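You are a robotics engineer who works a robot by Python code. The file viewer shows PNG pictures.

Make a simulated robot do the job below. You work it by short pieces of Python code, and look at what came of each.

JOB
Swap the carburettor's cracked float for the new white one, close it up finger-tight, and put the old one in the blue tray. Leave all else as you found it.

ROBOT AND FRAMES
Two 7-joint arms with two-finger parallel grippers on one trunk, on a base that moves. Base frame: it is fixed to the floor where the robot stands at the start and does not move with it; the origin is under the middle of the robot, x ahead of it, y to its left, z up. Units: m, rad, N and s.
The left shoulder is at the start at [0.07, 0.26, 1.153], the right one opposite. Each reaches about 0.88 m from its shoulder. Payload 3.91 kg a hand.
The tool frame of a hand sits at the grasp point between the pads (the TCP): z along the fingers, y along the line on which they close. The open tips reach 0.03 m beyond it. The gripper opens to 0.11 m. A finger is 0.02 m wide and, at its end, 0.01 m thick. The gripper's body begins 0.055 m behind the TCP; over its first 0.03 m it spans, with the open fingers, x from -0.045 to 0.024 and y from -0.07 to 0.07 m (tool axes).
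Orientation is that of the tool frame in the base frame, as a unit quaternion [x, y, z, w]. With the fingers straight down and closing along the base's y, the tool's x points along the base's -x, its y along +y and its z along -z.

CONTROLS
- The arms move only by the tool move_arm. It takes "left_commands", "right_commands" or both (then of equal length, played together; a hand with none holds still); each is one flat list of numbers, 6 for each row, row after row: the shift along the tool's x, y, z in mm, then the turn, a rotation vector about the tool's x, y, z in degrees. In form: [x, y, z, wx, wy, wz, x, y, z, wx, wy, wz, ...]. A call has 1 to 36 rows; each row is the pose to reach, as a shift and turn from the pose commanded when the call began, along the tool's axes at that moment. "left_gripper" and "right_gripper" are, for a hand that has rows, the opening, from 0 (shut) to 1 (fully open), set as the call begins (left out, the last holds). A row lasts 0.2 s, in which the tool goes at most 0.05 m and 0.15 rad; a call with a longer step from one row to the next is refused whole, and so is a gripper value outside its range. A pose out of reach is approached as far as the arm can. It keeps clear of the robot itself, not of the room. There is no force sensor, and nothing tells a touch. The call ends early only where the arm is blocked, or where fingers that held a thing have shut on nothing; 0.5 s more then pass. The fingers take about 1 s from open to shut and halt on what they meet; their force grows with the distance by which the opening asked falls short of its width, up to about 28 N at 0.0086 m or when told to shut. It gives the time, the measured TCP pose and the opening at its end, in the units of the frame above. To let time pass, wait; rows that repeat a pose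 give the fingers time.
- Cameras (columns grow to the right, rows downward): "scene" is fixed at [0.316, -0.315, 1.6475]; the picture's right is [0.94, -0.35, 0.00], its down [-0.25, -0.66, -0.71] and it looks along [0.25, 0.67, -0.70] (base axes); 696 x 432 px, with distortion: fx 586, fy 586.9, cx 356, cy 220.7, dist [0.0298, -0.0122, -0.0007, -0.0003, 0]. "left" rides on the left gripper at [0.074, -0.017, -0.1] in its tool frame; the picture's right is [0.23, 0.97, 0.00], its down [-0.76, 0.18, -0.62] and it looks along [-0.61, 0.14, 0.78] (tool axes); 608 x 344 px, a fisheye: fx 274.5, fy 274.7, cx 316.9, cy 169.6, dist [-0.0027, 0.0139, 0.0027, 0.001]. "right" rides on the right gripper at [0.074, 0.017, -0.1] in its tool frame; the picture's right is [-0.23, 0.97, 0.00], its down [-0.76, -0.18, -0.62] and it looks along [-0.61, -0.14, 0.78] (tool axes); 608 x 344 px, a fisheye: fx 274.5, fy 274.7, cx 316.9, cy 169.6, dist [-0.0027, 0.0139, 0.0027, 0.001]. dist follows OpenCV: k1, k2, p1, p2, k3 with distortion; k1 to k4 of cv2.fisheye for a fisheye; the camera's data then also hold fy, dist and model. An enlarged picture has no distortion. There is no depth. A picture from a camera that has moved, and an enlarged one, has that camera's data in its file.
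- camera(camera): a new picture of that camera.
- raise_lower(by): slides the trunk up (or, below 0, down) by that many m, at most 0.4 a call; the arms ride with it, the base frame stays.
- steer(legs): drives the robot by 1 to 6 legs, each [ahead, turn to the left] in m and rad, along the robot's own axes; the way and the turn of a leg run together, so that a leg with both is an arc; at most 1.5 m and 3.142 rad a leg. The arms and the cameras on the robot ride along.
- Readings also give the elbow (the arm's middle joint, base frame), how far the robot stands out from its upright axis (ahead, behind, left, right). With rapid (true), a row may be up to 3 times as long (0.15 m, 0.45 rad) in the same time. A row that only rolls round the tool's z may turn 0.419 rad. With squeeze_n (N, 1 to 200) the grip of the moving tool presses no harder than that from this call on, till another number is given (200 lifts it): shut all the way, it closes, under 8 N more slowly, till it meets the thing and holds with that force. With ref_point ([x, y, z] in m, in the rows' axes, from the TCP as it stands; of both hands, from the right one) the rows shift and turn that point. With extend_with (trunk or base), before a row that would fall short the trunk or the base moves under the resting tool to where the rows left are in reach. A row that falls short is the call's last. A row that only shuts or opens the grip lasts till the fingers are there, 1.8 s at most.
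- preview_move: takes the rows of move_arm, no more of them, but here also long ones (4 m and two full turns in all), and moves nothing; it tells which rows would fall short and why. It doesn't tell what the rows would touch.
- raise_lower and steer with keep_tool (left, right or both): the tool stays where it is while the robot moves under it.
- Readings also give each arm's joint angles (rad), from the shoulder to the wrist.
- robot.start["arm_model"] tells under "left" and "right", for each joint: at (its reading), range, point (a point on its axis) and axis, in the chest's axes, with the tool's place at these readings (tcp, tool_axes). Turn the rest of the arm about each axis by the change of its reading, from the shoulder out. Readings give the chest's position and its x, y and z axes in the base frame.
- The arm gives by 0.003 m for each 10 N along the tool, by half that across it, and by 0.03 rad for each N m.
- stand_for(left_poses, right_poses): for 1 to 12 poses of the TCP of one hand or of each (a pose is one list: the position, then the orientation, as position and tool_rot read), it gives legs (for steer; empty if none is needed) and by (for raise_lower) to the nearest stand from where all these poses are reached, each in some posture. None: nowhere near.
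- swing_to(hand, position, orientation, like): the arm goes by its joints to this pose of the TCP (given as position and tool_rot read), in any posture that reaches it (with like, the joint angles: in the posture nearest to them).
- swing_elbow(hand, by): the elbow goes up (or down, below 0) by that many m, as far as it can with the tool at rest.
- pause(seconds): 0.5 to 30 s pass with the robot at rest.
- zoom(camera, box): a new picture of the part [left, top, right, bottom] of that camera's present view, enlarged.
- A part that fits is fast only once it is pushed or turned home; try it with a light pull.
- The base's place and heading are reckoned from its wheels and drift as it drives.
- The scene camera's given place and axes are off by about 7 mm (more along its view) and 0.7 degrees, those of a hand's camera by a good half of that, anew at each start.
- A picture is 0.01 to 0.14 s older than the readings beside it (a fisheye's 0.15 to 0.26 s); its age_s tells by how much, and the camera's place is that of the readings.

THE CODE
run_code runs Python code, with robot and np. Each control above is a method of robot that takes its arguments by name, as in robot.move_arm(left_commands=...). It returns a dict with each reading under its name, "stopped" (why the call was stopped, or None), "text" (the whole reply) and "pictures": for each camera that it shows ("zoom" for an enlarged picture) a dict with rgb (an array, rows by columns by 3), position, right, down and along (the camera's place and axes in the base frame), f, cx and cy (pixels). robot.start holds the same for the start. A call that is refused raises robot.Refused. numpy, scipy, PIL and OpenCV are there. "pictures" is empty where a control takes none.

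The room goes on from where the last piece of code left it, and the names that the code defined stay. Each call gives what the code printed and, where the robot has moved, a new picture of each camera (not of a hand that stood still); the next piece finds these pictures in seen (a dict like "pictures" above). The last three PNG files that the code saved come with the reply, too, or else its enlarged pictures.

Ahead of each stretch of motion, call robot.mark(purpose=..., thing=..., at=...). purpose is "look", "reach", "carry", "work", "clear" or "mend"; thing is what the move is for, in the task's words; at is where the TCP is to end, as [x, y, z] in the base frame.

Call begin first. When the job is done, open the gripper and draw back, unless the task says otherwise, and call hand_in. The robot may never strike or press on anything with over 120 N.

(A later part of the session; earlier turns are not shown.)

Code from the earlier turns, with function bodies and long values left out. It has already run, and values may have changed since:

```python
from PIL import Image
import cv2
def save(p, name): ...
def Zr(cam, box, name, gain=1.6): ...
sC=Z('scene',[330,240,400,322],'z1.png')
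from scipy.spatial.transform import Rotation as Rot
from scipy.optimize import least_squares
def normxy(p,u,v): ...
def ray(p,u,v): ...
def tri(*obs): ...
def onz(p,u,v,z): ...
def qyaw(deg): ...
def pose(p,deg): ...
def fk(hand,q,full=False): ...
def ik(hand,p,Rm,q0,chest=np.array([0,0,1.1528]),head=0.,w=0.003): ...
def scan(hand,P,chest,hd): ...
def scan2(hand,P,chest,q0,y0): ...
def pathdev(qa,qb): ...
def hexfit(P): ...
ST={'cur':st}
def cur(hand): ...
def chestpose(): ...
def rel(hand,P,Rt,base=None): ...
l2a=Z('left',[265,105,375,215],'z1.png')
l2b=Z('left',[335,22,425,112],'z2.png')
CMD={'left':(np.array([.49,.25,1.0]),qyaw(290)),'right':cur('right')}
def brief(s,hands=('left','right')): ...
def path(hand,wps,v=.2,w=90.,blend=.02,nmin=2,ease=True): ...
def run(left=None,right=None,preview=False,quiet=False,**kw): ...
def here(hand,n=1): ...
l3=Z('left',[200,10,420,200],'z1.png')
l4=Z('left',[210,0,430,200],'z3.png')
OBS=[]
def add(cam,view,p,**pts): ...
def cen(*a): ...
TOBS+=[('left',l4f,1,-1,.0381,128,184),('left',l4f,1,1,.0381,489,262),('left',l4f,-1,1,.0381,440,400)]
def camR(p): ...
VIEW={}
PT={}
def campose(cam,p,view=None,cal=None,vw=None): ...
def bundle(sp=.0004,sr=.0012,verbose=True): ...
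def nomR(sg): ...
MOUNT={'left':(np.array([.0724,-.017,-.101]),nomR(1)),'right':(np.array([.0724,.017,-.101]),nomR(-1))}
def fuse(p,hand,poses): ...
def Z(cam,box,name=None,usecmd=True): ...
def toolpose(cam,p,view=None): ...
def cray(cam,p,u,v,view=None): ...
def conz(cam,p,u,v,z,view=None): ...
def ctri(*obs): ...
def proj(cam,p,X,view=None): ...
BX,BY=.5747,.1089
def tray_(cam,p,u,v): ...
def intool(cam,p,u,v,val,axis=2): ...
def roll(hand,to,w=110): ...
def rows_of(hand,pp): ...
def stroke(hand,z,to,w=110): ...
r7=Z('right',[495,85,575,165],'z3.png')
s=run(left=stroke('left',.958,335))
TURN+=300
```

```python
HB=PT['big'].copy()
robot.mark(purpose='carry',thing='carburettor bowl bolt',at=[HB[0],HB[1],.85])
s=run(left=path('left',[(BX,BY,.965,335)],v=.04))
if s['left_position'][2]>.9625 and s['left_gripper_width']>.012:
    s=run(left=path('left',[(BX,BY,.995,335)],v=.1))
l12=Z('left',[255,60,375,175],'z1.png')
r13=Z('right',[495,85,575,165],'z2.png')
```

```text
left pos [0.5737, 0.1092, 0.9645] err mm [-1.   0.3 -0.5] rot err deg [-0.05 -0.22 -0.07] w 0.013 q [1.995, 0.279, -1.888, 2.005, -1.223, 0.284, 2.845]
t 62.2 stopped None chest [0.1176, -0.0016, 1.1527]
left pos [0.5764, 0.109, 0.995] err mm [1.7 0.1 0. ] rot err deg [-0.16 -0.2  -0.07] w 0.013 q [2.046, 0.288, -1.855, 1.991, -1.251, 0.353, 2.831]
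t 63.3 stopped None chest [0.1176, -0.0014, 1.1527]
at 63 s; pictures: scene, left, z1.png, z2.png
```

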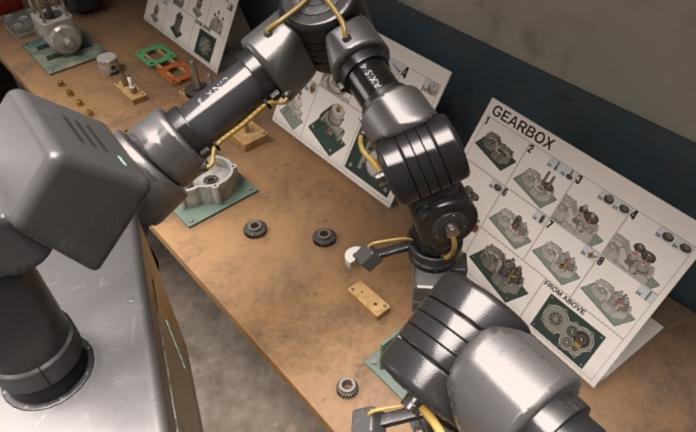

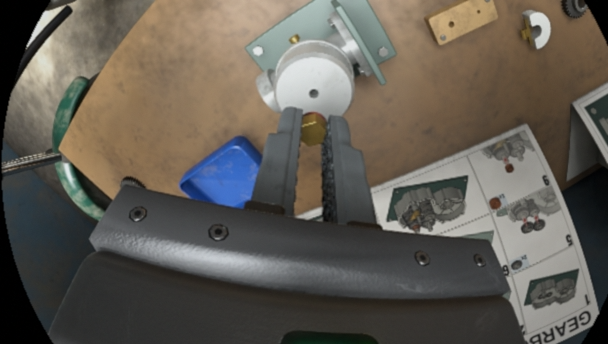

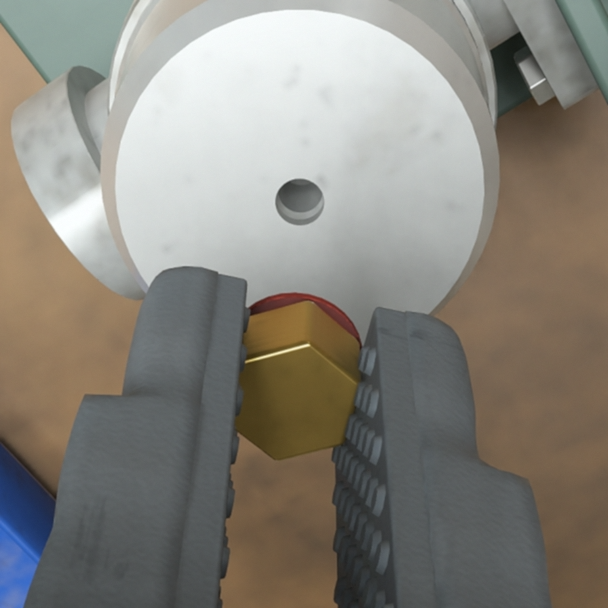

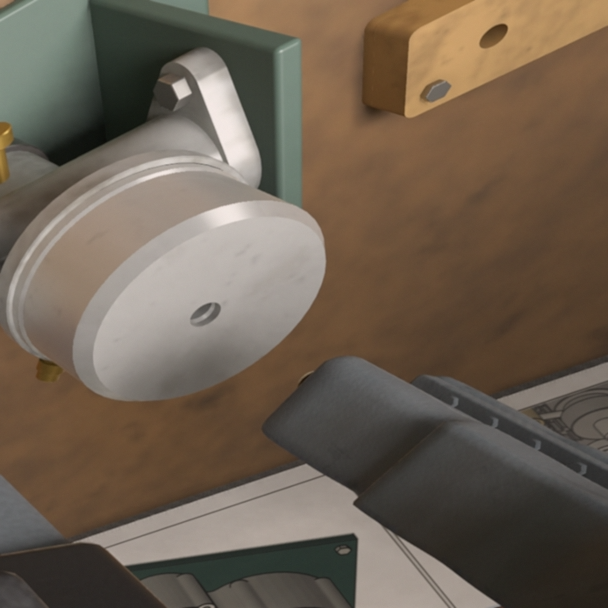

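```python
def full(cam):
    p=robot.camera(camera=cam)['pictures'][cam];p['cam']=cam
    if cam!='scene': fuse(p,cam,[cur(cam),CMD[cam]])
    return p
def ZP(cam,X,half=25,name=None,F=None):
    F=F or full(cam);u,v=proj(cam,F,X)[0];H,W=F['rgb'].shape[:2]
    return Z(cam,[max(0,u-half),max(0,v-half),min(W,u+half),min(H,v+half)],name)
def rectify(p,C,half,res,view=None,ex=(1,0,0),ey=(0,1,0)):
    n=int(2*half/res);g=(np.arange(n)-(n-1)/2)*res;A,B=np.meshgrid(g,-g)
    X=np.array(C)+A.reshape(-1,1)*np.array(ex)+B.reshape(-1,1)*np.array(ey)
    uv=proj(p['cam'],p,X,view).reshape(n,n,2).astype(np.float32)
    return cv2.remap(p['rgb'],uv[...,0],uv[...,1],cv2.INTER_CUBIC)
l12b=Z('left',[240,0,400,120],'z1.png')
pp=path('left',[(HB[0],HB[1]-.02,.98,305),(HB[0],HB[1],.90,291),(HB[0],HB[1],.866,291)],v=.15,blend=.05)
pv=run(left=pp,preview=True)
if 'short' not in pv['text']:
    s=run(left=pp)
    l13=Z('left',[255,30,385,175],'z2.png')
    r14=ZP('right',HB+[0,0,.01],22,'z3.png')
```

```text
10 rows: every row is in reach
left pos [0.5627, 0.254, 0.8659] err mm [ 0.4 -2.2 -0.1] rot err deg [-0.   -0.    0.03] w 0.013 q [1.869, 0.623, -2.119, 2.126, -1.131, 0.016, 1.81]
t 65.7 stopped None chest [0.1167, -0.0004, 1.1524]
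at 66 s; pictures: scene, left, z1.png, z2.png, z3.png
```

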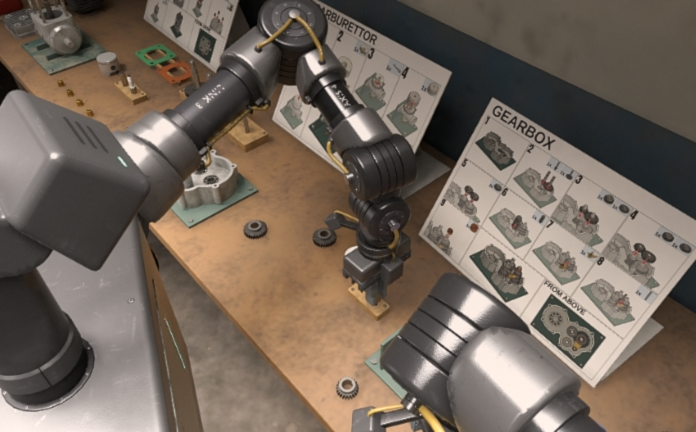

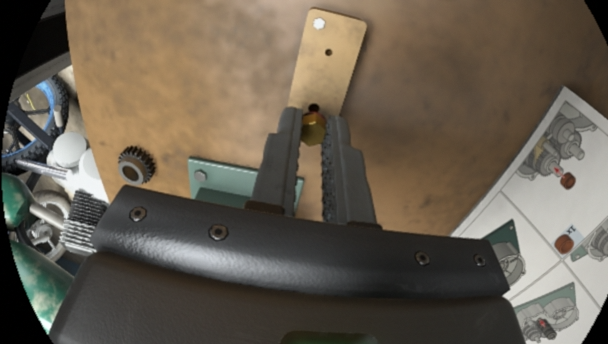

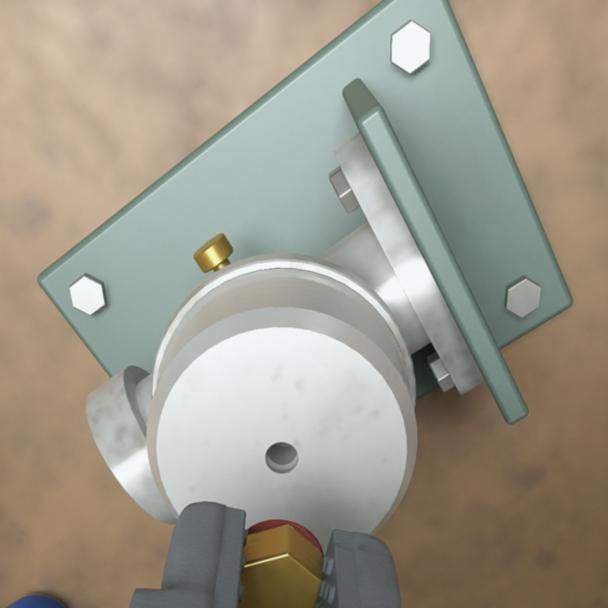

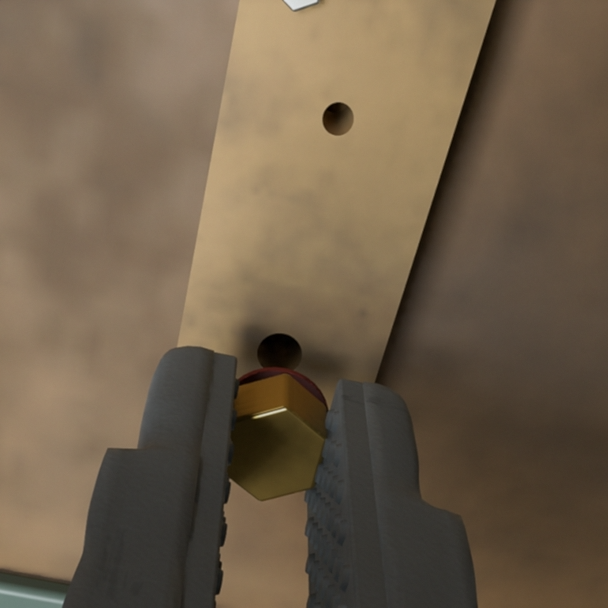

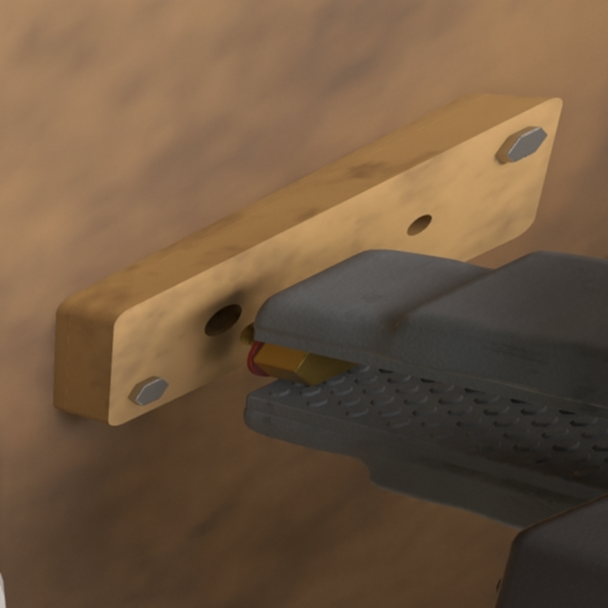

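```python
from scipy import ndimage as ndi
from scipy.optimize import minimize
def grads(p,sig=1.2):
    g=np.log(p['rgb'].astype(np.float32)+15)
    return [ndi.gaussian_filter(g[...,c],sig,order=(0,1)) for c in range(3)],[ndi.gaussian_filter(g[...,c],sig,order=(1,0)) for c in range(3)]
def circle(C,r,n=72,ex=(1,0,0),ey=(0,1,0)):
    a=np.arange(n)/n*2*np.pi;ex=np.array(ex,float);ey=np.array(ey,float)
    return np.array(C)+r*(np.outer(np.cos(a),ex)+np.outer(np.sin(a),ey)),-np.outer(np.sin(a),ex)+np.outer(np.cos(a),ey)
def hexa(C,r,ang):
    V=[np.array(C)+r*np.array([np.cos(a),np.sin(a),0]) for a in np.radians(ang+60*np.arange(7))]
    return np.array([V[i]+(V[i+1]-V[i])*t for i in range(6) for t in np.linspace(.1,.9,10)]),np.array([(V[i+1]-V[i])/r for i in range(6) for t in range(10)])
def cscore(G,uv,nn):
    s=0
    for c in range(3):
        s=s+(ndi.map_coordinates(G[0][c],[uv[...,1],uv[...,0]],order=1)*nn[...,0]+ndi.map_coordinates(G[1][c],[uv[...,1],uv[...,0]],order=1)*nn[...,1])**2
    return (s**.25).mean(-1)
def pcont(p,XT,view=None):
    X,T=XT;uv=proj(p['cam'],p,X,view);t=proj(p['cam'],p,X+T*1e-4,view)-uv;t/=np.linalg.norm(t,axis=1)[:,None]
    return uv,np.c_[-t[:,1],t[:,0]]
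def edgefit(p,XT,C,rad=20,view=None,G=None):
    G=G or grads(p);uv,nn=pcont(p,XT,view)
    g=np.arange(-rad,rad+.1,1.);S=np.stack(np.meshgrid(g,g),-1).reshape(-1,2)
    sc=cscore(G,uv[None]+S[:,None],nn[None]);s0=S[sc.argmax()]
    g=np.arange(-1,1.01,.125);S=s0+np.stack(np.meshgrid(g,g),-1).reshape(-1,2)
    sc=cscore(G,uv[None]+S[:,None],nn[None]);s0=S[sc.argmax()]
    return proj(p['cam'],p,C,view)[0]+s0,sc.max(),uv+s0
for p in (l12b,l2b,l2a,l3,l4): p['cam']='left'
SHAPE={}
for n,p,r0 in (('NL',l12b,.0046),('NR',l12b,.0046),('FL',l2a,.0046),('FR',l3,.0046),('b1',l2b,.003),('b2',l2b,.003)):
    G=grads(p);best=max(((edgefit(p,hexa(PT[n],r,a),PT[n],6,G=G)[1],r,a) for r in r0+np.arange(-3,4)*.0002 for a in range(0,60,4)))
    SHAPE[n]=('hex',best[1],best[2])
for n,p,r0 in (('big',l2b,.0035),('small',l2b,.002),('gear',l4,.0065)):
    G=grads(p);best=max(((edgefit(p,circle(PT[n],r),PT[n],5,G=G)[1],r) for r in r0+np.arange(-10,11)*.0001));SHAPE[n]=('circ',best[1])
print(SHAPE)
def shape(n):
    s=SHAPE[n];return hexa(PT[n],s[1],s[2]) if s[0]=='hex' else circle(PT[n],s[1])
def marks(cam,view,names,name='m.png',mm=3.):
    F=full(cam);tiles=[];out={}
    for n in names:
        p=ZP(cam,PT[n],25,F=F);c0=proj(cam,p,PT[n])[0];k=np.linalg.norm(proj(cam,p,PT[n]+.001*p['right'])[0]-c0)
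        c,sc,uv=edgefit(p,shape(n),PT[n],int(mm*k));out[n]=(p,c)
        im=p['rgb'].copy()
        for q in uv[::2]: cv2.circle(im,tuple(int(round(x)) for x in q),1,(255,0,0),-1)
        h=int(np.ptp(uv,axis=0).max()*.8)+4;tiles.append(cv2.resize(cv2.getRectSubPix(im,(2*h,2*h),(float(c[0]),float(c[1]))),(150,150),interpolation=cv2.INTER_AREA))
    Image.fromarray(np.hstack(tiles)).save(name)
    OBS[:]=[o for o in OBS if not(o[1]==view and o[3] in names)]
    for n,(p,c) in out.items(): OBS.append((cam,view,p,n,c[0],c[1]))
    return F
add('left','l12',l12b,**{n:edgefit(l12b,shape(n),PT[n],8)[0] for n in ('NL','NR','FL')})
add('left','l13',l13,big=(279.5,353))
F=marks('left','l13',['b1','small','NL','gear'])
F=marks('right','r14',['b1','b2','small','big','NL','NR'],'m2.png')
```

```text
{'NL': ('hex', np.float64(0.0052), 52), 'NR': ('hex', np.float64(0.0052), 52), 'FL': ('hex', np.float64(0.0052), 52), 'FR': ('hex', np.float64(0.0052), 52), 'b1': ('hex', np.float64(0.0032), 52), 'b2': ('hex', np.float64(0.0034000000000000002), 52), 'big': ('circ', np.float64(0.0035)), 'small': ('circ', np.float64(0.0021)), 'gear': ('circ', np.float64(0.0075))}
at 66 s; pictures: m.png, m2.png
```

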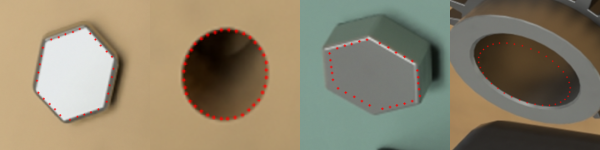

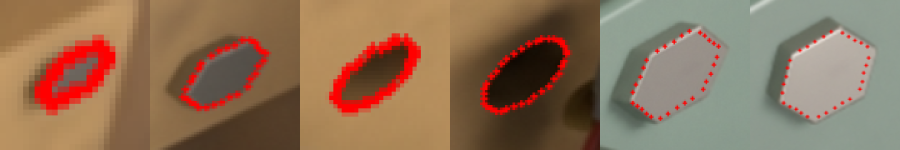

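```python
for n in ('NL','NR','FL','FR'): SHAPE[n]=('hex',.0057,51)
for n in ('b1','b2'): SHAPE[n]=('hex',.0033,51)
p=[o[2] for o in OBS if o[1]=='l13' and o[3]=='gear'][0];G=grads(p)
best=max(((edgefit(p,circle(PT['gear'],r),PT['gear'],20,G=G)[1],r) for r in np.arange(.0078,.0095,.0001)));SHAPE['gear']=('circ',best[1]);print(best)
OBS[:]=[o for o in OBS if o[1]!='l12']
add('left','l12',l12b,**{n:edgefit(l12b,shape(n),PT[n],8)[0] for n in ('NL','NR','FL')})
add('left','l12',l12,hole=(300,202));add('right','r13',r13,hole=(205.5,314),big=(494,35),b2=(435,91))
F=marks('left','l13',['b1','small','NL','gear'])
F=marks('right','r14',['b2','big','NL','NR'],'m2.png')
OBS[:]=[o for o in OBS if not(o[1]=='r14' and o[3] in('b1','small'))];add('right','r14',r14,b1=(527,145),small=(419.5,225))
bundle(sp=.0006,sr=.0015)
P,Rt=toolpose('left',l13,'l13');print('tool',P,np.degrees((Rot.from_matrix(Rt)*CMD['left'][1].inv()).as_rotvec()))
print('hole in tool',Rt.T@(PT['big']-P)*1000)
a=intool('left',l12,309,344,.0222)*1000;b=intool('left',l12,277,460,.0222)*1000;print(a,b,(a+b)/2)
```

```text
(np.float64(0.5951407080512898), np.float64(0.008699999999999994))
rms px 0.4 max 1.23 finger [-0.5237  0.8813 -0.038 ] [0.2018 0.2076 1.3278] [-0.1  0.3 -0.1 -0.3 -0.1  0.1]
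scene [ -4.69  -0.5  -10.04 -10.4   -2.5   -3.49] [2.4  2.87 3.17 2.79 2.46 3.18]
left [ 3.05 -1.7   0.34 -9.02 -4.48  0.06] [0.32 0.86 1.3  1.72 1.91 2.14]
right [ 3.31  0.52  1.47  0.04 -2.34 -3.71] [1.29 1.39 1.65 2.89 3.14 2.43]
l1 [-0.24  0.19 -0.01  0.54  0.58 -0.55]
l12 [ 0.19  0.3  -0.77  0.65 -0.45 -0.23]
l13 [ 0.17 -0.47  0.24 -0.19 -0.27  0.06]
l2 [ 0.01 -0.01  0.28 -0.55  0.05  0.01]
l3 [0.11 0.16 0.07 0.64 0.46 0.23]
l4 [-0.25 -0.23  0.06 -0.74 -0.01  0.42]
r1 [ 0.06 -0.1  -0.45 -0.13  0.36 -0.81]
r13 [ 0.06 -0.04  0.07 -0.16  0.04  0.37]
r14 [-0.12 -0.27  0.1  -0.27 -0.06  0.32]
r2 [ 0.04  0.51  0.25  0.36 -0.29  0.17]
FL [0.5867 0.1799 0.8096] [0.41 0.41 1.63]
FR [0.6255 0.077  0.8099] [0.56 0.57 1.89]
NL [0.5194 0.1543 0.8095] [0.38 0.39 1.56]
NR [0.5584 0.0518 0.8097] [0.5  0.5  1.65]
b1 [0.5358 0.3007 0.8174] [0.46 0.43 1.62]
b2 [0.576  0.2453 0.8174] [0.4  0.4  1.59]
big [0.5621 0.2562 0.8155] [0.4  0.39 1.58]
bolt [0.5746 0.1092 0.9285] [0.38 0.37 1.45]
gear [0.4616 0.1254 0.816 ] [0.46 0.51 1.58]
hole [0.5753 0.1093 0.9183] [0.49 0.42 1.54]
small [0.5494 0.2899 0.8153] [0.44 0.42 1.61]
tool [0.5623 0.2549 0.8661] [0.021  0.0008 0.0075]
hole in tool [ 1.283   0.2691 50.6268]
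[ 7.5309  0.1651 22.2   ] [-7.8035 -0.0624 22.2   ] [-0.1363  0.0513 22.2   ]
at 66 s; pictures: m.png, m2.png
```

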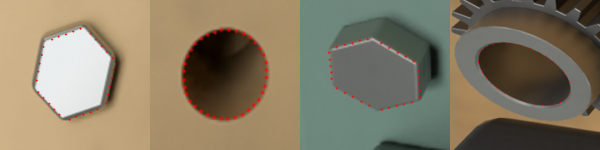

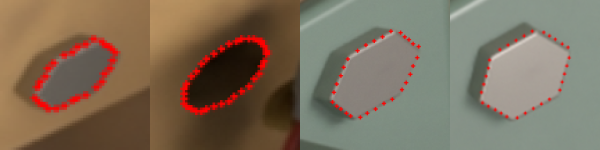

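```python
NV=[100]
def locate(cam,names,name='m.png',extra=(),sr=.0015):
    NV[0]+=1;view=cam[0]+str(NV[0])
    F=marks(cam,view,names,name) if names else full(cam)
    ob=[o for o in OBS if o[1]==view]+[(cam,view,p,n,u,v) for p,n,u,v in extra]
    def f(x):
        x=x/1000;r=[]
        for c,_,p,n,u,v in ob:
            o,R=campose(cam,p,vw=x);d=R.T@(PT[n]-o);r+=list((d[:2]/d[2]-normxy(p,u,v))*d[2]/.0001)
        return np.r_[r,x[:3]/.001,x[3:]/sr]
    s=least_squares(f,np.zeros(6),loss='soft_l1');VIEW[view]=s.x/1000
    P,Rt=toolpose(cam,F,view)
    print(view,'tool',P,'- cmd mm',((P-CMD[cam][0])*1000).round(2),'rot',np.degrees((Rot.from_matrix(Rt)*CMD[cam][1].inv()).as_rotvec()).round(2),'res',(s.fun[:-6]*.1).round(2))
    return view,P,Rt
s=run(left=path('left',[(.5621,.2574,.859,291)],v=.04))
v,P,Rt=locate('left',['b1','small','NL','gear']);print('hole in tool',Rt.T@(PT['big']-P)*1000)
r15=ZP('right',HB+[0,0,.01],22,'z3.png')
```

```text
left pos [0.5625, 0.2575, 0.8584] err mm [ 0.4  0.1 -0.6] rot err deg [-0.   -0.    0.03] w 0.013 q [1.855, 0.628, -2.124, 2.121, -1.126, 0.003, 1.799]
t 66.4 stopped None chest [0.117, -0.0002, 1.1524]
l101 tool [0.5616 0.2567 0.8612] - cmd mm [-0.46 -0.66  2.16] rot [-0.02 -0.04  0.01] res [-0.   -0.02  0.01  0.02 -0.05  0.05  0.02 -0.04]
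hole in tool [-0.6161  0.2227 45.6978]
at 66 s; pictures: scene, left, m.png, z3.png
```

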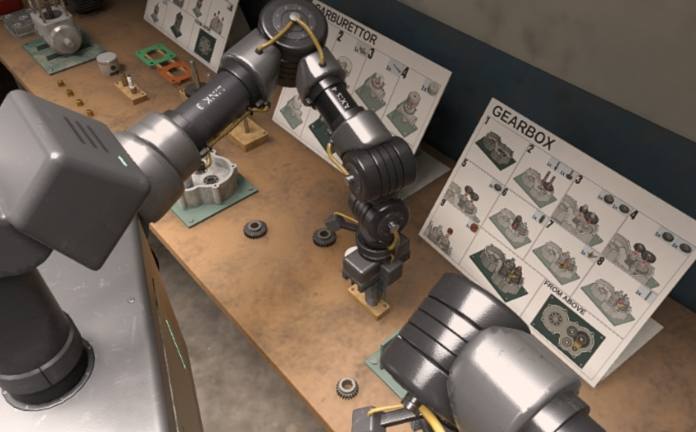

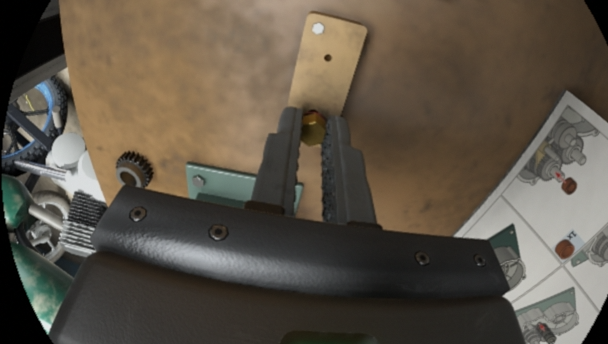

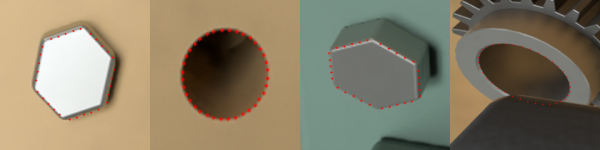

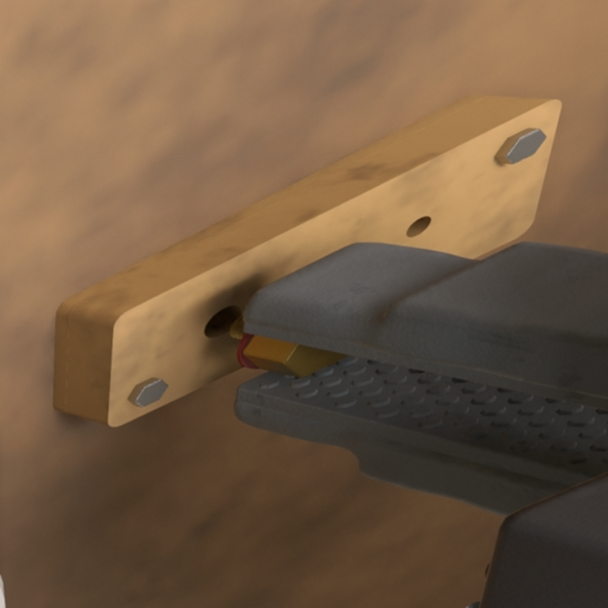

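```python
v,P,Rt=locate('left',['b1','small','NL']);print('hole in tool',Rt.T@(PT['big']-P)*1000)
F=full('left');print(F['age_s'],F['raw'][0]-Rt@MOUNT['left'][0])
print(proj('right',r15,[HB+[0,0,.02],HB+[0,0,.021]]))
def fkw(h):
    s=ST['cur'];P,Rr=fk(h,s[h+'_joint angles']);return np.array(s['chest position'])+np.array(s['chest axes']).T@P
print(fkw('left'))
```

```text
l102 tool [0.5617 0.2568 0.8612] - cmd mm [-0.44 -0.63  2.22] rot [-0.02 -0.01  0.02] res [-0.   -0.01  0.01  0.02 -0.02 -0.  ]
hole in tool [-0.6368  0.2242 45.7581]
0.179 [0.5624 0.2585 0.8588]
[[310.497  338.4628]
 [315.0782 339.4293]]
[0.5614 0.2567 0.86  ]
at 66 s; pictures: m.png
```

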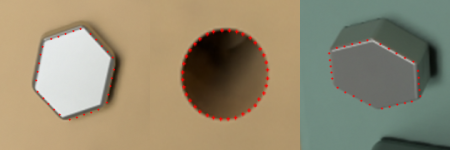

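```python
s=run(left=path('left',[(.5624,.2569,.851,291)],v=.03))
v,P,Rt=locate('left',['b1','small','NL']);print('hole in tool',Rt.T@(PT['big']-P)*1000,fkw('left'))
r15=ZP('right',HB+[0,0,.01],22,'z3.png')
l14=Z('left',[255,60,375,175],'z1.png')
```

```text
left pos [0.5613, 0.2565, 0.8514] err mm [-1.1 -0.4  0.4] rot err deg [-0.06 -0.09  0.03] w 0.013 q [1.836, 0.625, -2.128, 2.11, -1.119, -0.014, 1.791]
t 67.2 stopped None chest [0.1168, -0.0003, 1.1524]
l103 tool [0.5622 0.2567 0.8521] - cmd mm [-0.22 -0.2   1.07] rot [-0.07 -0.02  0.  ] res [-0.01 -0.01  0.02  0.02 -0.01 -0.  ]
hole in tool [-0.3609 -0.2344 36.611 ] [0.5621 0.2565 0.8522]
at 67 s; pictures: scene, left, m.png, z3.png, z1.png
```

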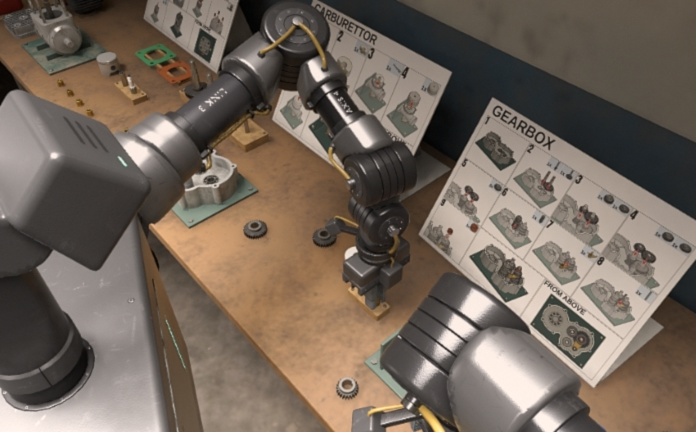

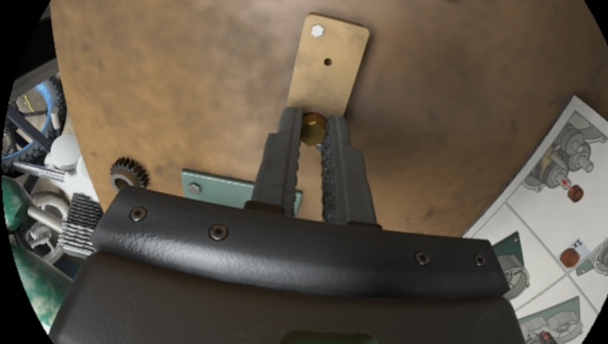

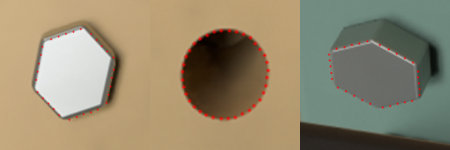

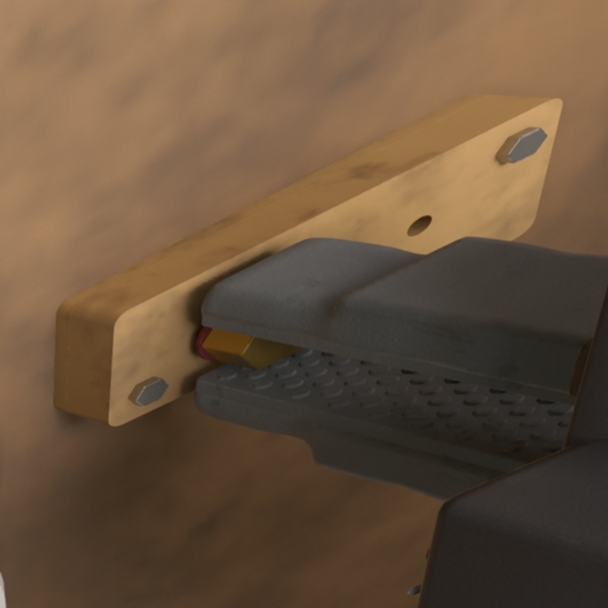

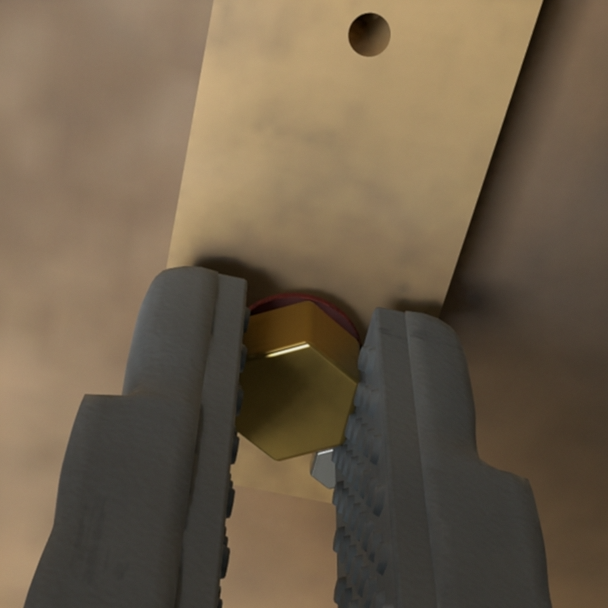

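```python
s=run(left=path('left',[(.5623,.2566,.848,291)],v=.03))
robot.mark(purpose='clear',thing='carburettor bowl bolt',at=[.52,.37,.99])
s=run(left=here('left'),left_gripper=.3,quiet=True)
pl=path('left',[(.5623,.2566,.91,291),(.52,.37,.99,201)],v=.15,blend=.03)
CMD['right']=(np.array([.4853,-.1172,1.0445]),qyaw(0))
pr=np.vstack([here('right',6),path('right',[(.5749,.1092,.985,-69)],v=.15)])
pv=run(left=pl,right=pr,preview=True)
if 'short' not in pv['text']:
    robot.mark(purpose='reach',thing='carburettor bowl',at=[.5749,.1092,.985])
    s=run(left=pl,right=pr,right_gripper=.8)
```

```text
left pos [0.5628, 0.2553, 0.8489] err mm [ 0.5 -1.3  0.9] rot err deg [-0.06 -0.09  0.03] w 0.013 q [1.829, 0.625, -2.129, 2.11, -1.117, -0.021, 1.792]
t 67.9 stopped None chest [0.1168, -0.0004, 1.1524]
17 rows: every row is in reach
left pos [0.5205, 0.3702, 0.9905] err mm [0.5 0.2 0.5] rot err deg [-0.  -0.   0.2] w 0.0329 q [2.281, 0.976, -2.145, 2.264, -1.356, 0.312, 0.009]
right pos [0.5767, 0.1086, 0.9849] err mm [ 1.8 -0.6 -0.1] rot err deg [-0.32 -0.06 -0.06] w 0.0882 q [2.028, -0.302, -1.868, 1.401, -1.213, 0.501, -1.78]
t 72.5 stopped None chest [0.1176, -0.0005, 1.1531]
at 73 s; pictures: scene, right, left
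```

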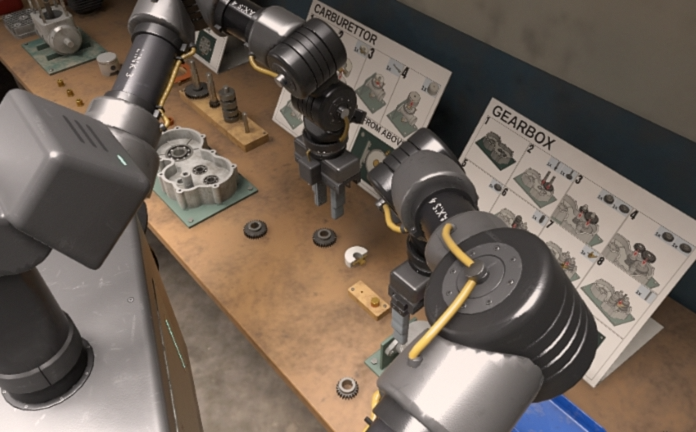

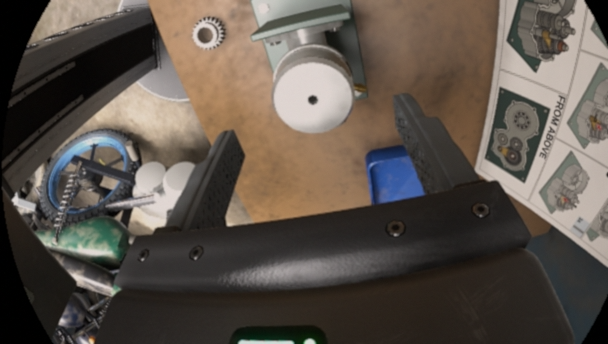

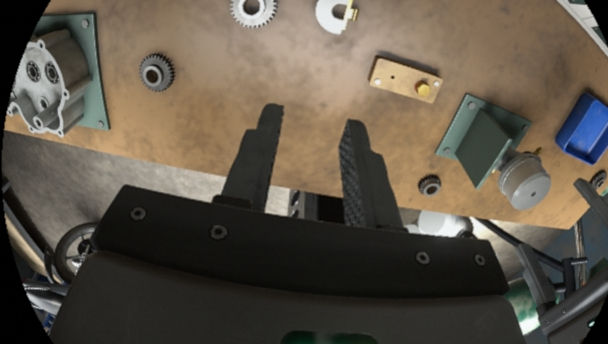

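```python
l12['cam']='left';G=grads(l12)
best=max(((edgefit(l12,circle(PT['hole'],r),PT['hole'],8,G=G)[1],r) for r in np.arange(.003,.004,.0001)));SHAPE['hole']=('circ',best[1]);print(best)
F=marks('left','l15',['b1','b2','small','NL','FL','gear','hole'])
F=marks('right','r16',['gear','hole'],'m2.png')
Image.fromarray(np.hstack([np.array(Image.open('m.png')),np.array(Image.open('m2.png'))])).save('m3.png')
r16a=Z('right',[205,110,265,170],'z1.png')
r16b=Z('right',[375,80,435,140],'z2.png')
Image.fromarray(np.hstack([r16a['rgb'],r16b['rgb']])).save('z1.png')
r16=Z('right',[240,0,380,140],'z2.png')
Image.open('m3.png').save('m.png')
```

```text
(np.float64(0.5286141676254138), np.float64(0.003499999999999999))
at 73 s; pictures: z1.png, z2.png, m.png
```

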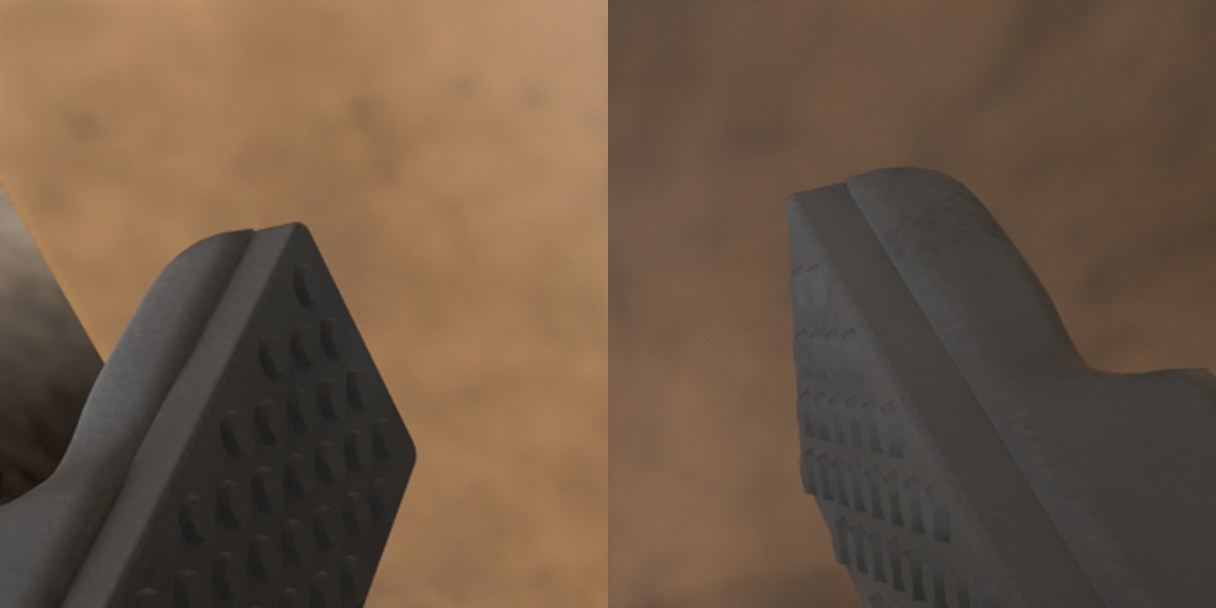

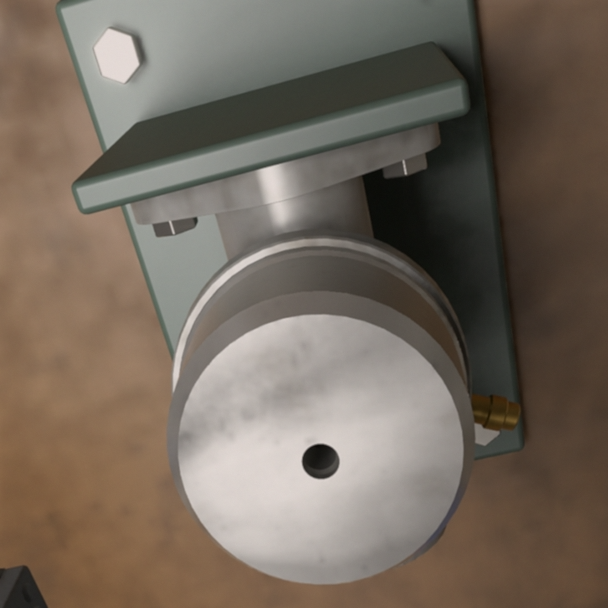

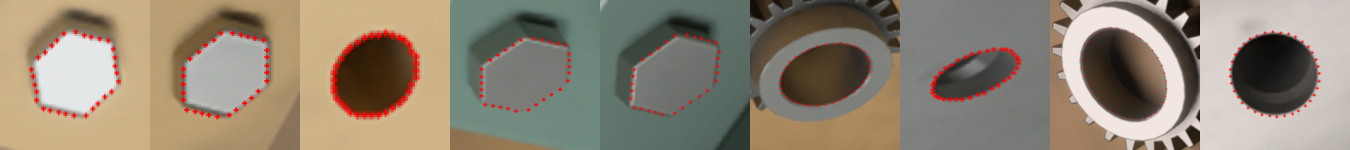

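```python
TOBS+=[('right',r16a,1,-1,.0882,300,222),('right',r16a,-1,-1,.0882,417,455),('right',r16b,1,1,.0882,181,195)]
OBS[:]=[o for o in OBS if o[1]!='l102' and not(o[1]=='r16' and o[3]=='hole')]
add('right','r16',r16,hole=(320.5,461),NL=edgefit(r16,shape('NL'),PT['NL'],10)[0])
bundle(sp=.0007,sr=.0015)
print(toolpose('right',r16,'r16'),fkw('right'))
def draw(p,conts,name,view=None,scale=1,gain=1.):
    im=np.clip(p['rgb']*float(gain),0,255).astype(np.uint8)
    im=cv2.resize(im,None,fx=scale,fy=scale,interpolation=cv2.INTER_CUBIC)
    cols=[(255,0,0),(0,255,0),(0,128,255),(255,0,255),(255,255,0),(0,255,255)]
    for i,X in enumerate(conts):
        if isinstance(X,tuple): X=X[0]
        for q in proj(p['cam'],p,X,view): cv2.circle(im,tuple(int(round(((x+.5)*scale-.5)*16)) for x in q),14,cols[i%6],-1,cv2.LINE_AA,4)
    Image.fromarray(im).save(name)
C=PT['hole'];r13['cam']='right'
cs=[circle(C,.0272),circle(C-[0,0,.003],.0302),circle(C-[0,0,.028],.0305),circle(C-[0,0,.031],.0325)]
draw(r16,cs,'z1.png','r16');draw(r13,cs,'z2.png','r13')
```

```text
rms px 0.45 max 1.88 finger [-0.286   0.8323  0.1694] [0.1093 0.1791 1.3102] [ 0.4  0.1 -0.1 -1.1 -0.3  0.6  0.2 -0.2 -0.6 -0.2  0.4  0.5]
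scene [ -6.37  -1.43 -12.88 -11.17  -0.67  -1.45] [2.11 2.52 2.39 2.28 2.   2.82]
left [ 3.14 -1.77  0.01 -8.8  -5.7   2.84] [0.26 0.85 1.18 1.24 1.39 1.36]
right [ 2.19 -0.3  -0.13 -0.39 -4.85 -1.41] [0.27 0.87 1.15 2.09 1.56 1.19]
l1 [0.01 0.49 0.03 0.91 0.06 0.04]
l101 [-0.51 -0.88  1.41 -1.04 -0.   -0.57]
l103 [ 0.51  0.08  0.55 -0.12 -0.39  0.07]
l12 [ 0.14  0.16 -1.24  0.05 -0.32 -0.38]
l13 [ 0.35 -0.48 -0.45  0.31  0.01  0.59]
l15 [-0.01  0.57  0.57 -0.33 -0.73 -2.36]
l2 [-0.03  0.04 -0.11 -0.12  0.3   0.43]
l3 [-0.02 -0.   -0.03  0.55  0.74  0.91]
l4 [-0.43 -0.35 -0.17 -1.02 -0.32  0.51]
r1 [ 0.15 -0.07 -0.58 -0.01  0.32 -0.71]
r13 [ 0.04 -0.45 -0.05  0.43  0.36  0.3 ]
r14 [-0.04 -0.17  0.03 -0.32 -0.1   0.41]
r16 [-0.21  0.45 -0.17 -0.38  0.9   0.29]
r2 [ 0.1   0.58  0.26  0.25 -0.23  0.17]
FL [0.5869 0.1798 0.8082] [0.31 0.36 1.45]
FR [0.6254 0.0764 0.8088] [0.46 0.5  1.76]
NL [0.5191 0.1544 0.8084] [0.3  0.31 1.42]
NR [0.558  0.0513 0.8084] [0.38 0.34 1.46]
b1 [0.5359 0.3011 0.8166] [0.32 0.35 1.47]
b2 [0.576  0.2454 0.8165] [0.3  0.33 1.44]
big [0.5622 0.2564 0.8145] [0.31 0.34 1.45]
bolt [0.5744 0.109  0.9279] [0.3  0.31 1.4 ]
gear [0.4611 0.1255 0.815 ] [0.36 0.36 1.43]
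hole [0.5753 0.109  0.9171] [0.31 0.34 1.41]
small [0.5495 0.2901 0.8144] [0.31 0.34 1.46]
(array([0.5764, 0.1099, 0.9848]), array([[-0.3587,  0.9335, -0.    ],
       [ 0.9335,  0.3587, -0.0031],
       [-0.0028, -0.0011, -1.    ]])) [0.5766 0.1088 0.9853]
at 73 s; pictures: z1.png, z2.png
```

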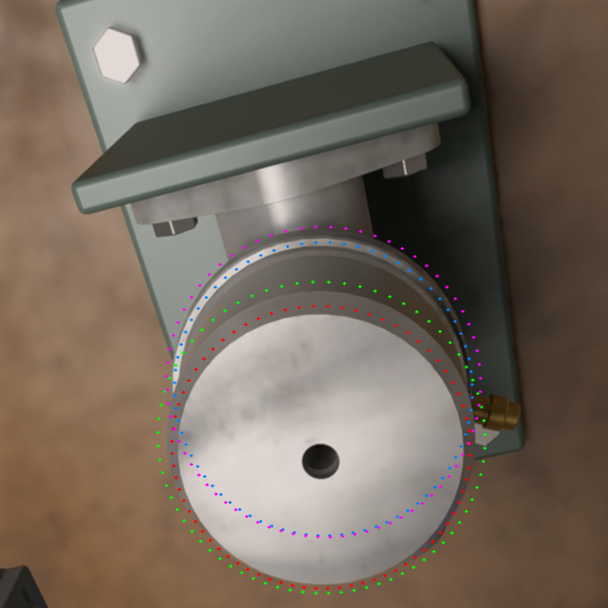

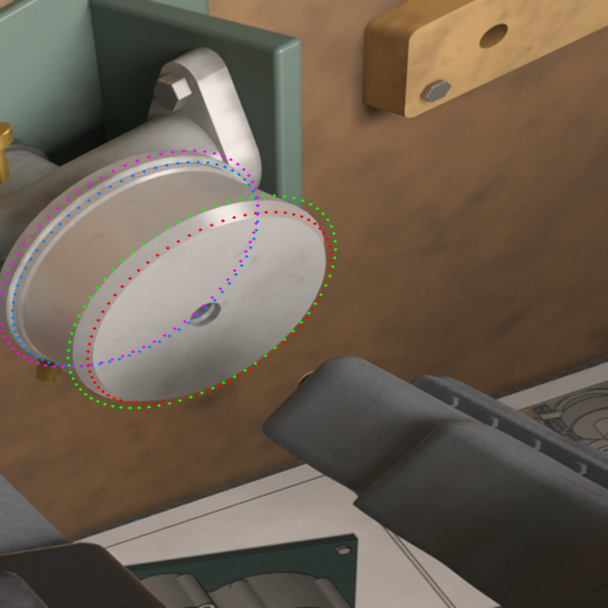

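```python
robot.mark(purpose='reach',thing='carburettor bowl',at=[.5745,.1088,.9295])
s=run(right=path('right',[(.5745,.1088,.9295,-69)],v=.08))
r17=Z('right',[225,30,405,200],'z1.png')
s=run(right=here('right'),right_gripper=0.,squeeze_n=18)
r18=Z('right',[225,30,405,200],'z2.png')
v,P,Rt=locate('right',['gear','hole']);BOWLGRIP=(P,Rt);print(fkw('right'),'hole in tool',Rt.T@(PT['hole']-P)*1000)
```

```text
right pos [0.5759, 0.1088, 0.9297] err mm [1.4 0.  0.2] rot err deg [-0.32 -0.06  0.03] w 0.0882 q [1.925, -0.314, -1.922, 1.415, -1.164, 0.4, -1.758]
t 74.0 stopped None chest [0.1176, -0.0004, 1.1531]
right pos [0.5761, 0.1086, 0.9303] err mm [ 1.6 -0.2  0.8] rot err deg [ 0.12 -0.22  0.03] w 0.0572 q [1.925, -0.312, -1.918, 1.421, -1.162, 0.396, -1.754]
t 75.8 stopped None chest [0.1175, -0.0004, 1.1531]
r104 tool [0.5751 0.1092 0.9293] - cmd mm [ 0.6   0.41 -0.19] rot [ 0.02 -0.06  0.08] res [-0.03  0.05  0.02 -0.06]
[0.5747 0.1098 0.931 ] hole in tool [-0.2596  0.1075 12.1681]
at 76 s; pictures: scene, right, z1.png, z2.png, m.png
```

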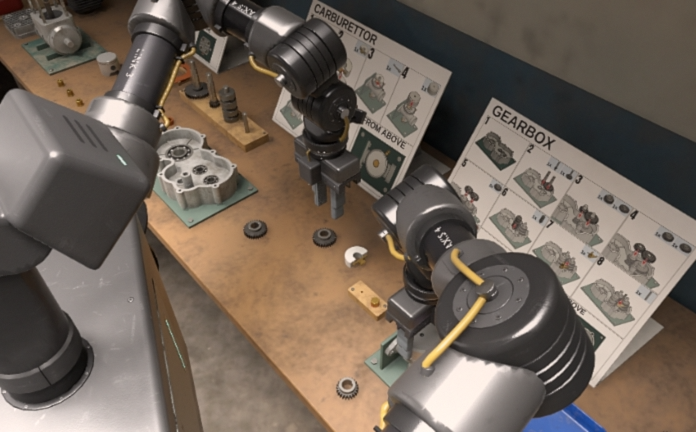

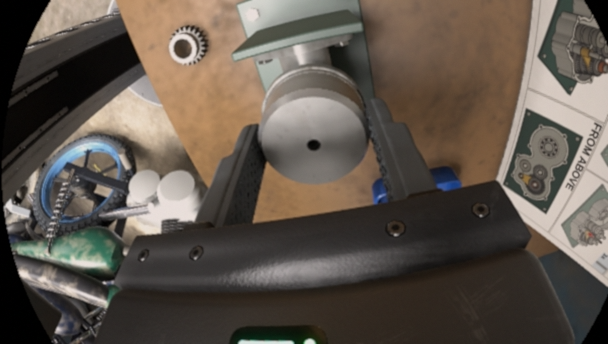

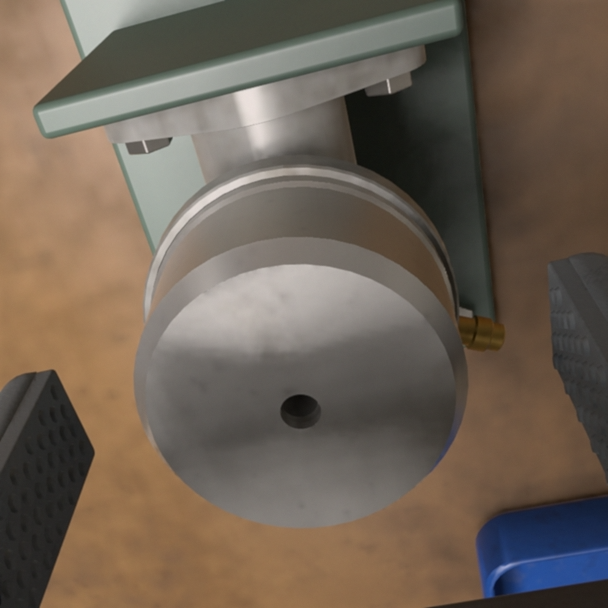

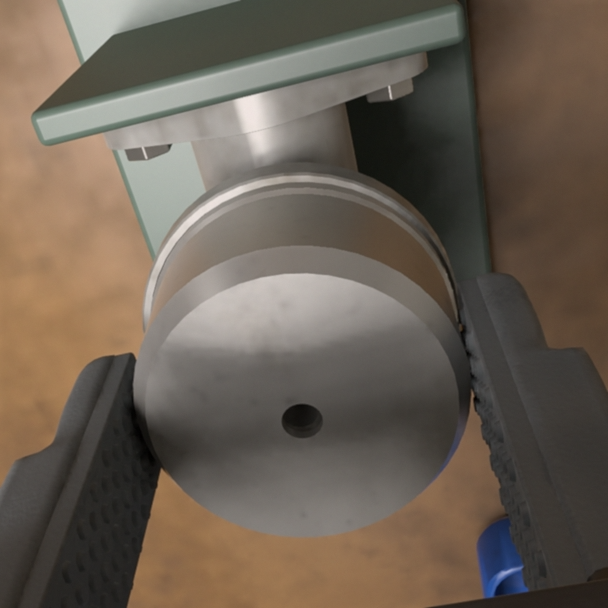

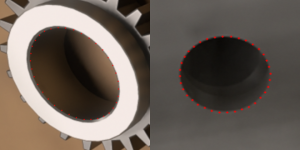

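```python
robot.mark(purpose='carry',thing='carburettor bowl',at=[.55,-.045,.842])
s=run(right=path('right',[(.5748,.109,.99,-69)],v=.04))
v,P,Rt=locate('right',['gear']);print(fkw('right'))
r19=Z('right',[225,0,405,170],'z1.png')
l16=ZP('left',[.572,.108,.895],28,'z2.png')
```

```text
right pos [0.576, 0.1083, 0.9904] err mm [ 1.2 -0.7  0.4] rot err deg [ 0.12 -0.22  0.03] w 0.0572 q [2.037, -0.29, -1.854, 1.419, -1.215, 0.497, -1.773]
t 78.0 stopped None chest [0.1175, -0.0004, 1.1531]
r105 tool [0.5758 0.1092 0.9901] - cmd mm [1.01 0.15 0.1 ] rot [ 0.16 -0.18  0.01] res [ 0. -0.]
[0.575  0.1077 0.9912]
at 78 s; pictures: scene, right, m.png, z1.png, z2.png
```

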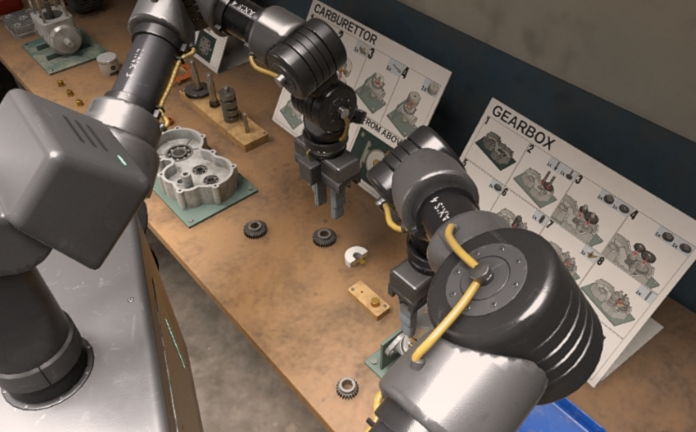

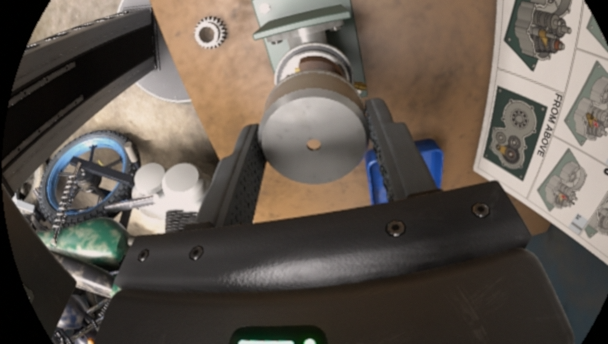

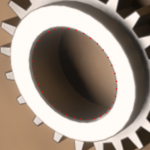

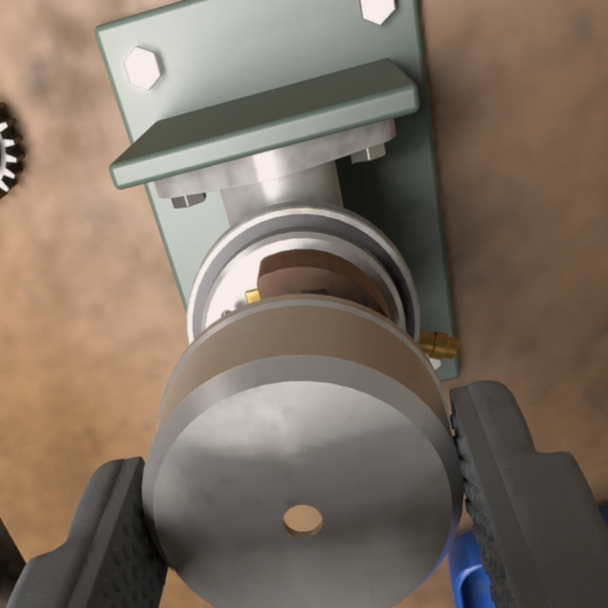

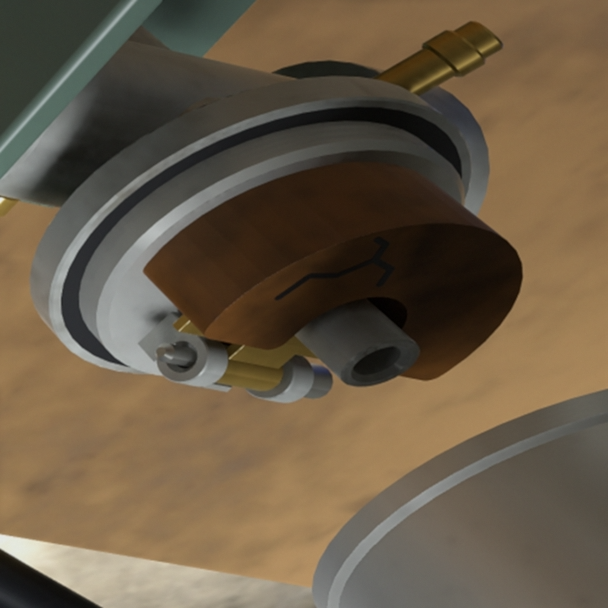

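```python
vl,Pl,Rl=locate('left',['b1','b2','small','NL','FL','gear'])
add('right',v,r19,NL=edgefit(r19,shape('NL'),PT['NL'],10)[0]);vr19=v
l16b=ZP('left',[.575,.109,.94],45,'z2.png')
G=grads(l16b)
res=[]
for z in np.arange(.944,.956,.0005):
    for r in (.030,.0305,.031):
        X,T=circle([.5758,.1092,z],r);uv,nn=pcont(l16b,(X,T),vl);res.append((cscore(G,uv,nn),z,r))
print(sorted(res)[-4:])
draw(l16b,[circle([.5758,.1092,max(res)[1]],max(res)[2])],'z2.png',vl)
r14['cam']='right'
X=conz('right',r14,115,322,PT['big'][2],'r14')
for h in (.012,.013,.014,.015): print(h,proj('right',r14,X-[0,0,h],'r14'))
X=conz('scene',sC,414,403,PT['big'][2])
for h in (.012,.013,.014,.015): print(h,proj('scene',sC,X-[0,0,h]))
```

```text
l106 tool [0.5209 0.3707 0.9903] - cmd mm [0.91 0.67 0.31] rot [-0.04 -0.01  0.02] res [ 0.1  -0.07  0.01  0.   -0.1   0.13 -0.14  0.1   0.23 -0.07 -0.02 -0.04]
[(np.float64(0.2072887294335006), np.float64(0.9494999999999993), 0.03), (np.float64(0.20805034287890076), np.float64(0.9464999999999997), 0.03), (np.float64(0.2124393825682679), np.float64(0.9469999999999996), 0.0305), (np.float64(0.22415213277498383), np.float64(0.9469999999999996), 0.03)]
0.012 [[ 71.0835 311.9259]]
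0.013 [[ 67.5449 311.1142]]
0.014 [[ 64.0242 310.3066]]
0.015 [[ 60.5213 309.503 ]]
0.012 [[413.0392 424.3103]]
0.013 [[412.9598 426.0703]]
0.014 [[412.8806 427.8279]]
0.015 [[412.8014 429.5831]]
at 78 s; pictures: m.png, z2.png
```

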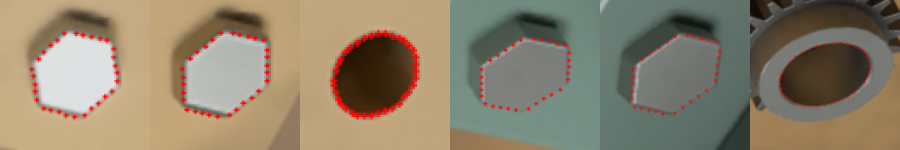

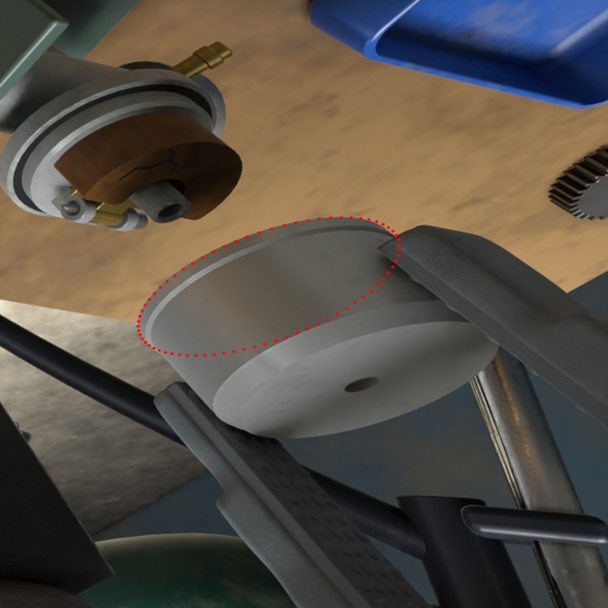

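```python
ZB=.7995
pr=path('right',[(.55,-.045,.96,-69),(.55,-.045,.852,-69)],v=.16,blend=.05)
pr=np.vstack([pr[:-1],[(.55,-.045,z,-69) for z in (.851,.847,.844,.8425)]])
pv=run(right=pr,preview=True)
if 'short' not in pv['text']:
    s=run(right=pr);print(fkw('right'))
    r20=Z('right',[225,30,405,200],'z1.png')
    l17=ZP('left',[.55,-.045,.815],28,'z2.png')
```

```text
13 rows: every row is in reach
right pos [0.5515, -0.0452, 0.8424] err mm [ 1.5 -0.2 -0.1] rot err deg [-0.03  0.16  0.03] w 0.0572 q [1.758, 0.065, -2.002, 1.904, -1.117, 0.045, -1.7]
t 81.0 stopped None chest [0.1176, -0.0005, 1.1531]
[ 0.5514 -0.0462  0.8433]
at 81 s; pictures: scene, right, z1.png, z2.png
```

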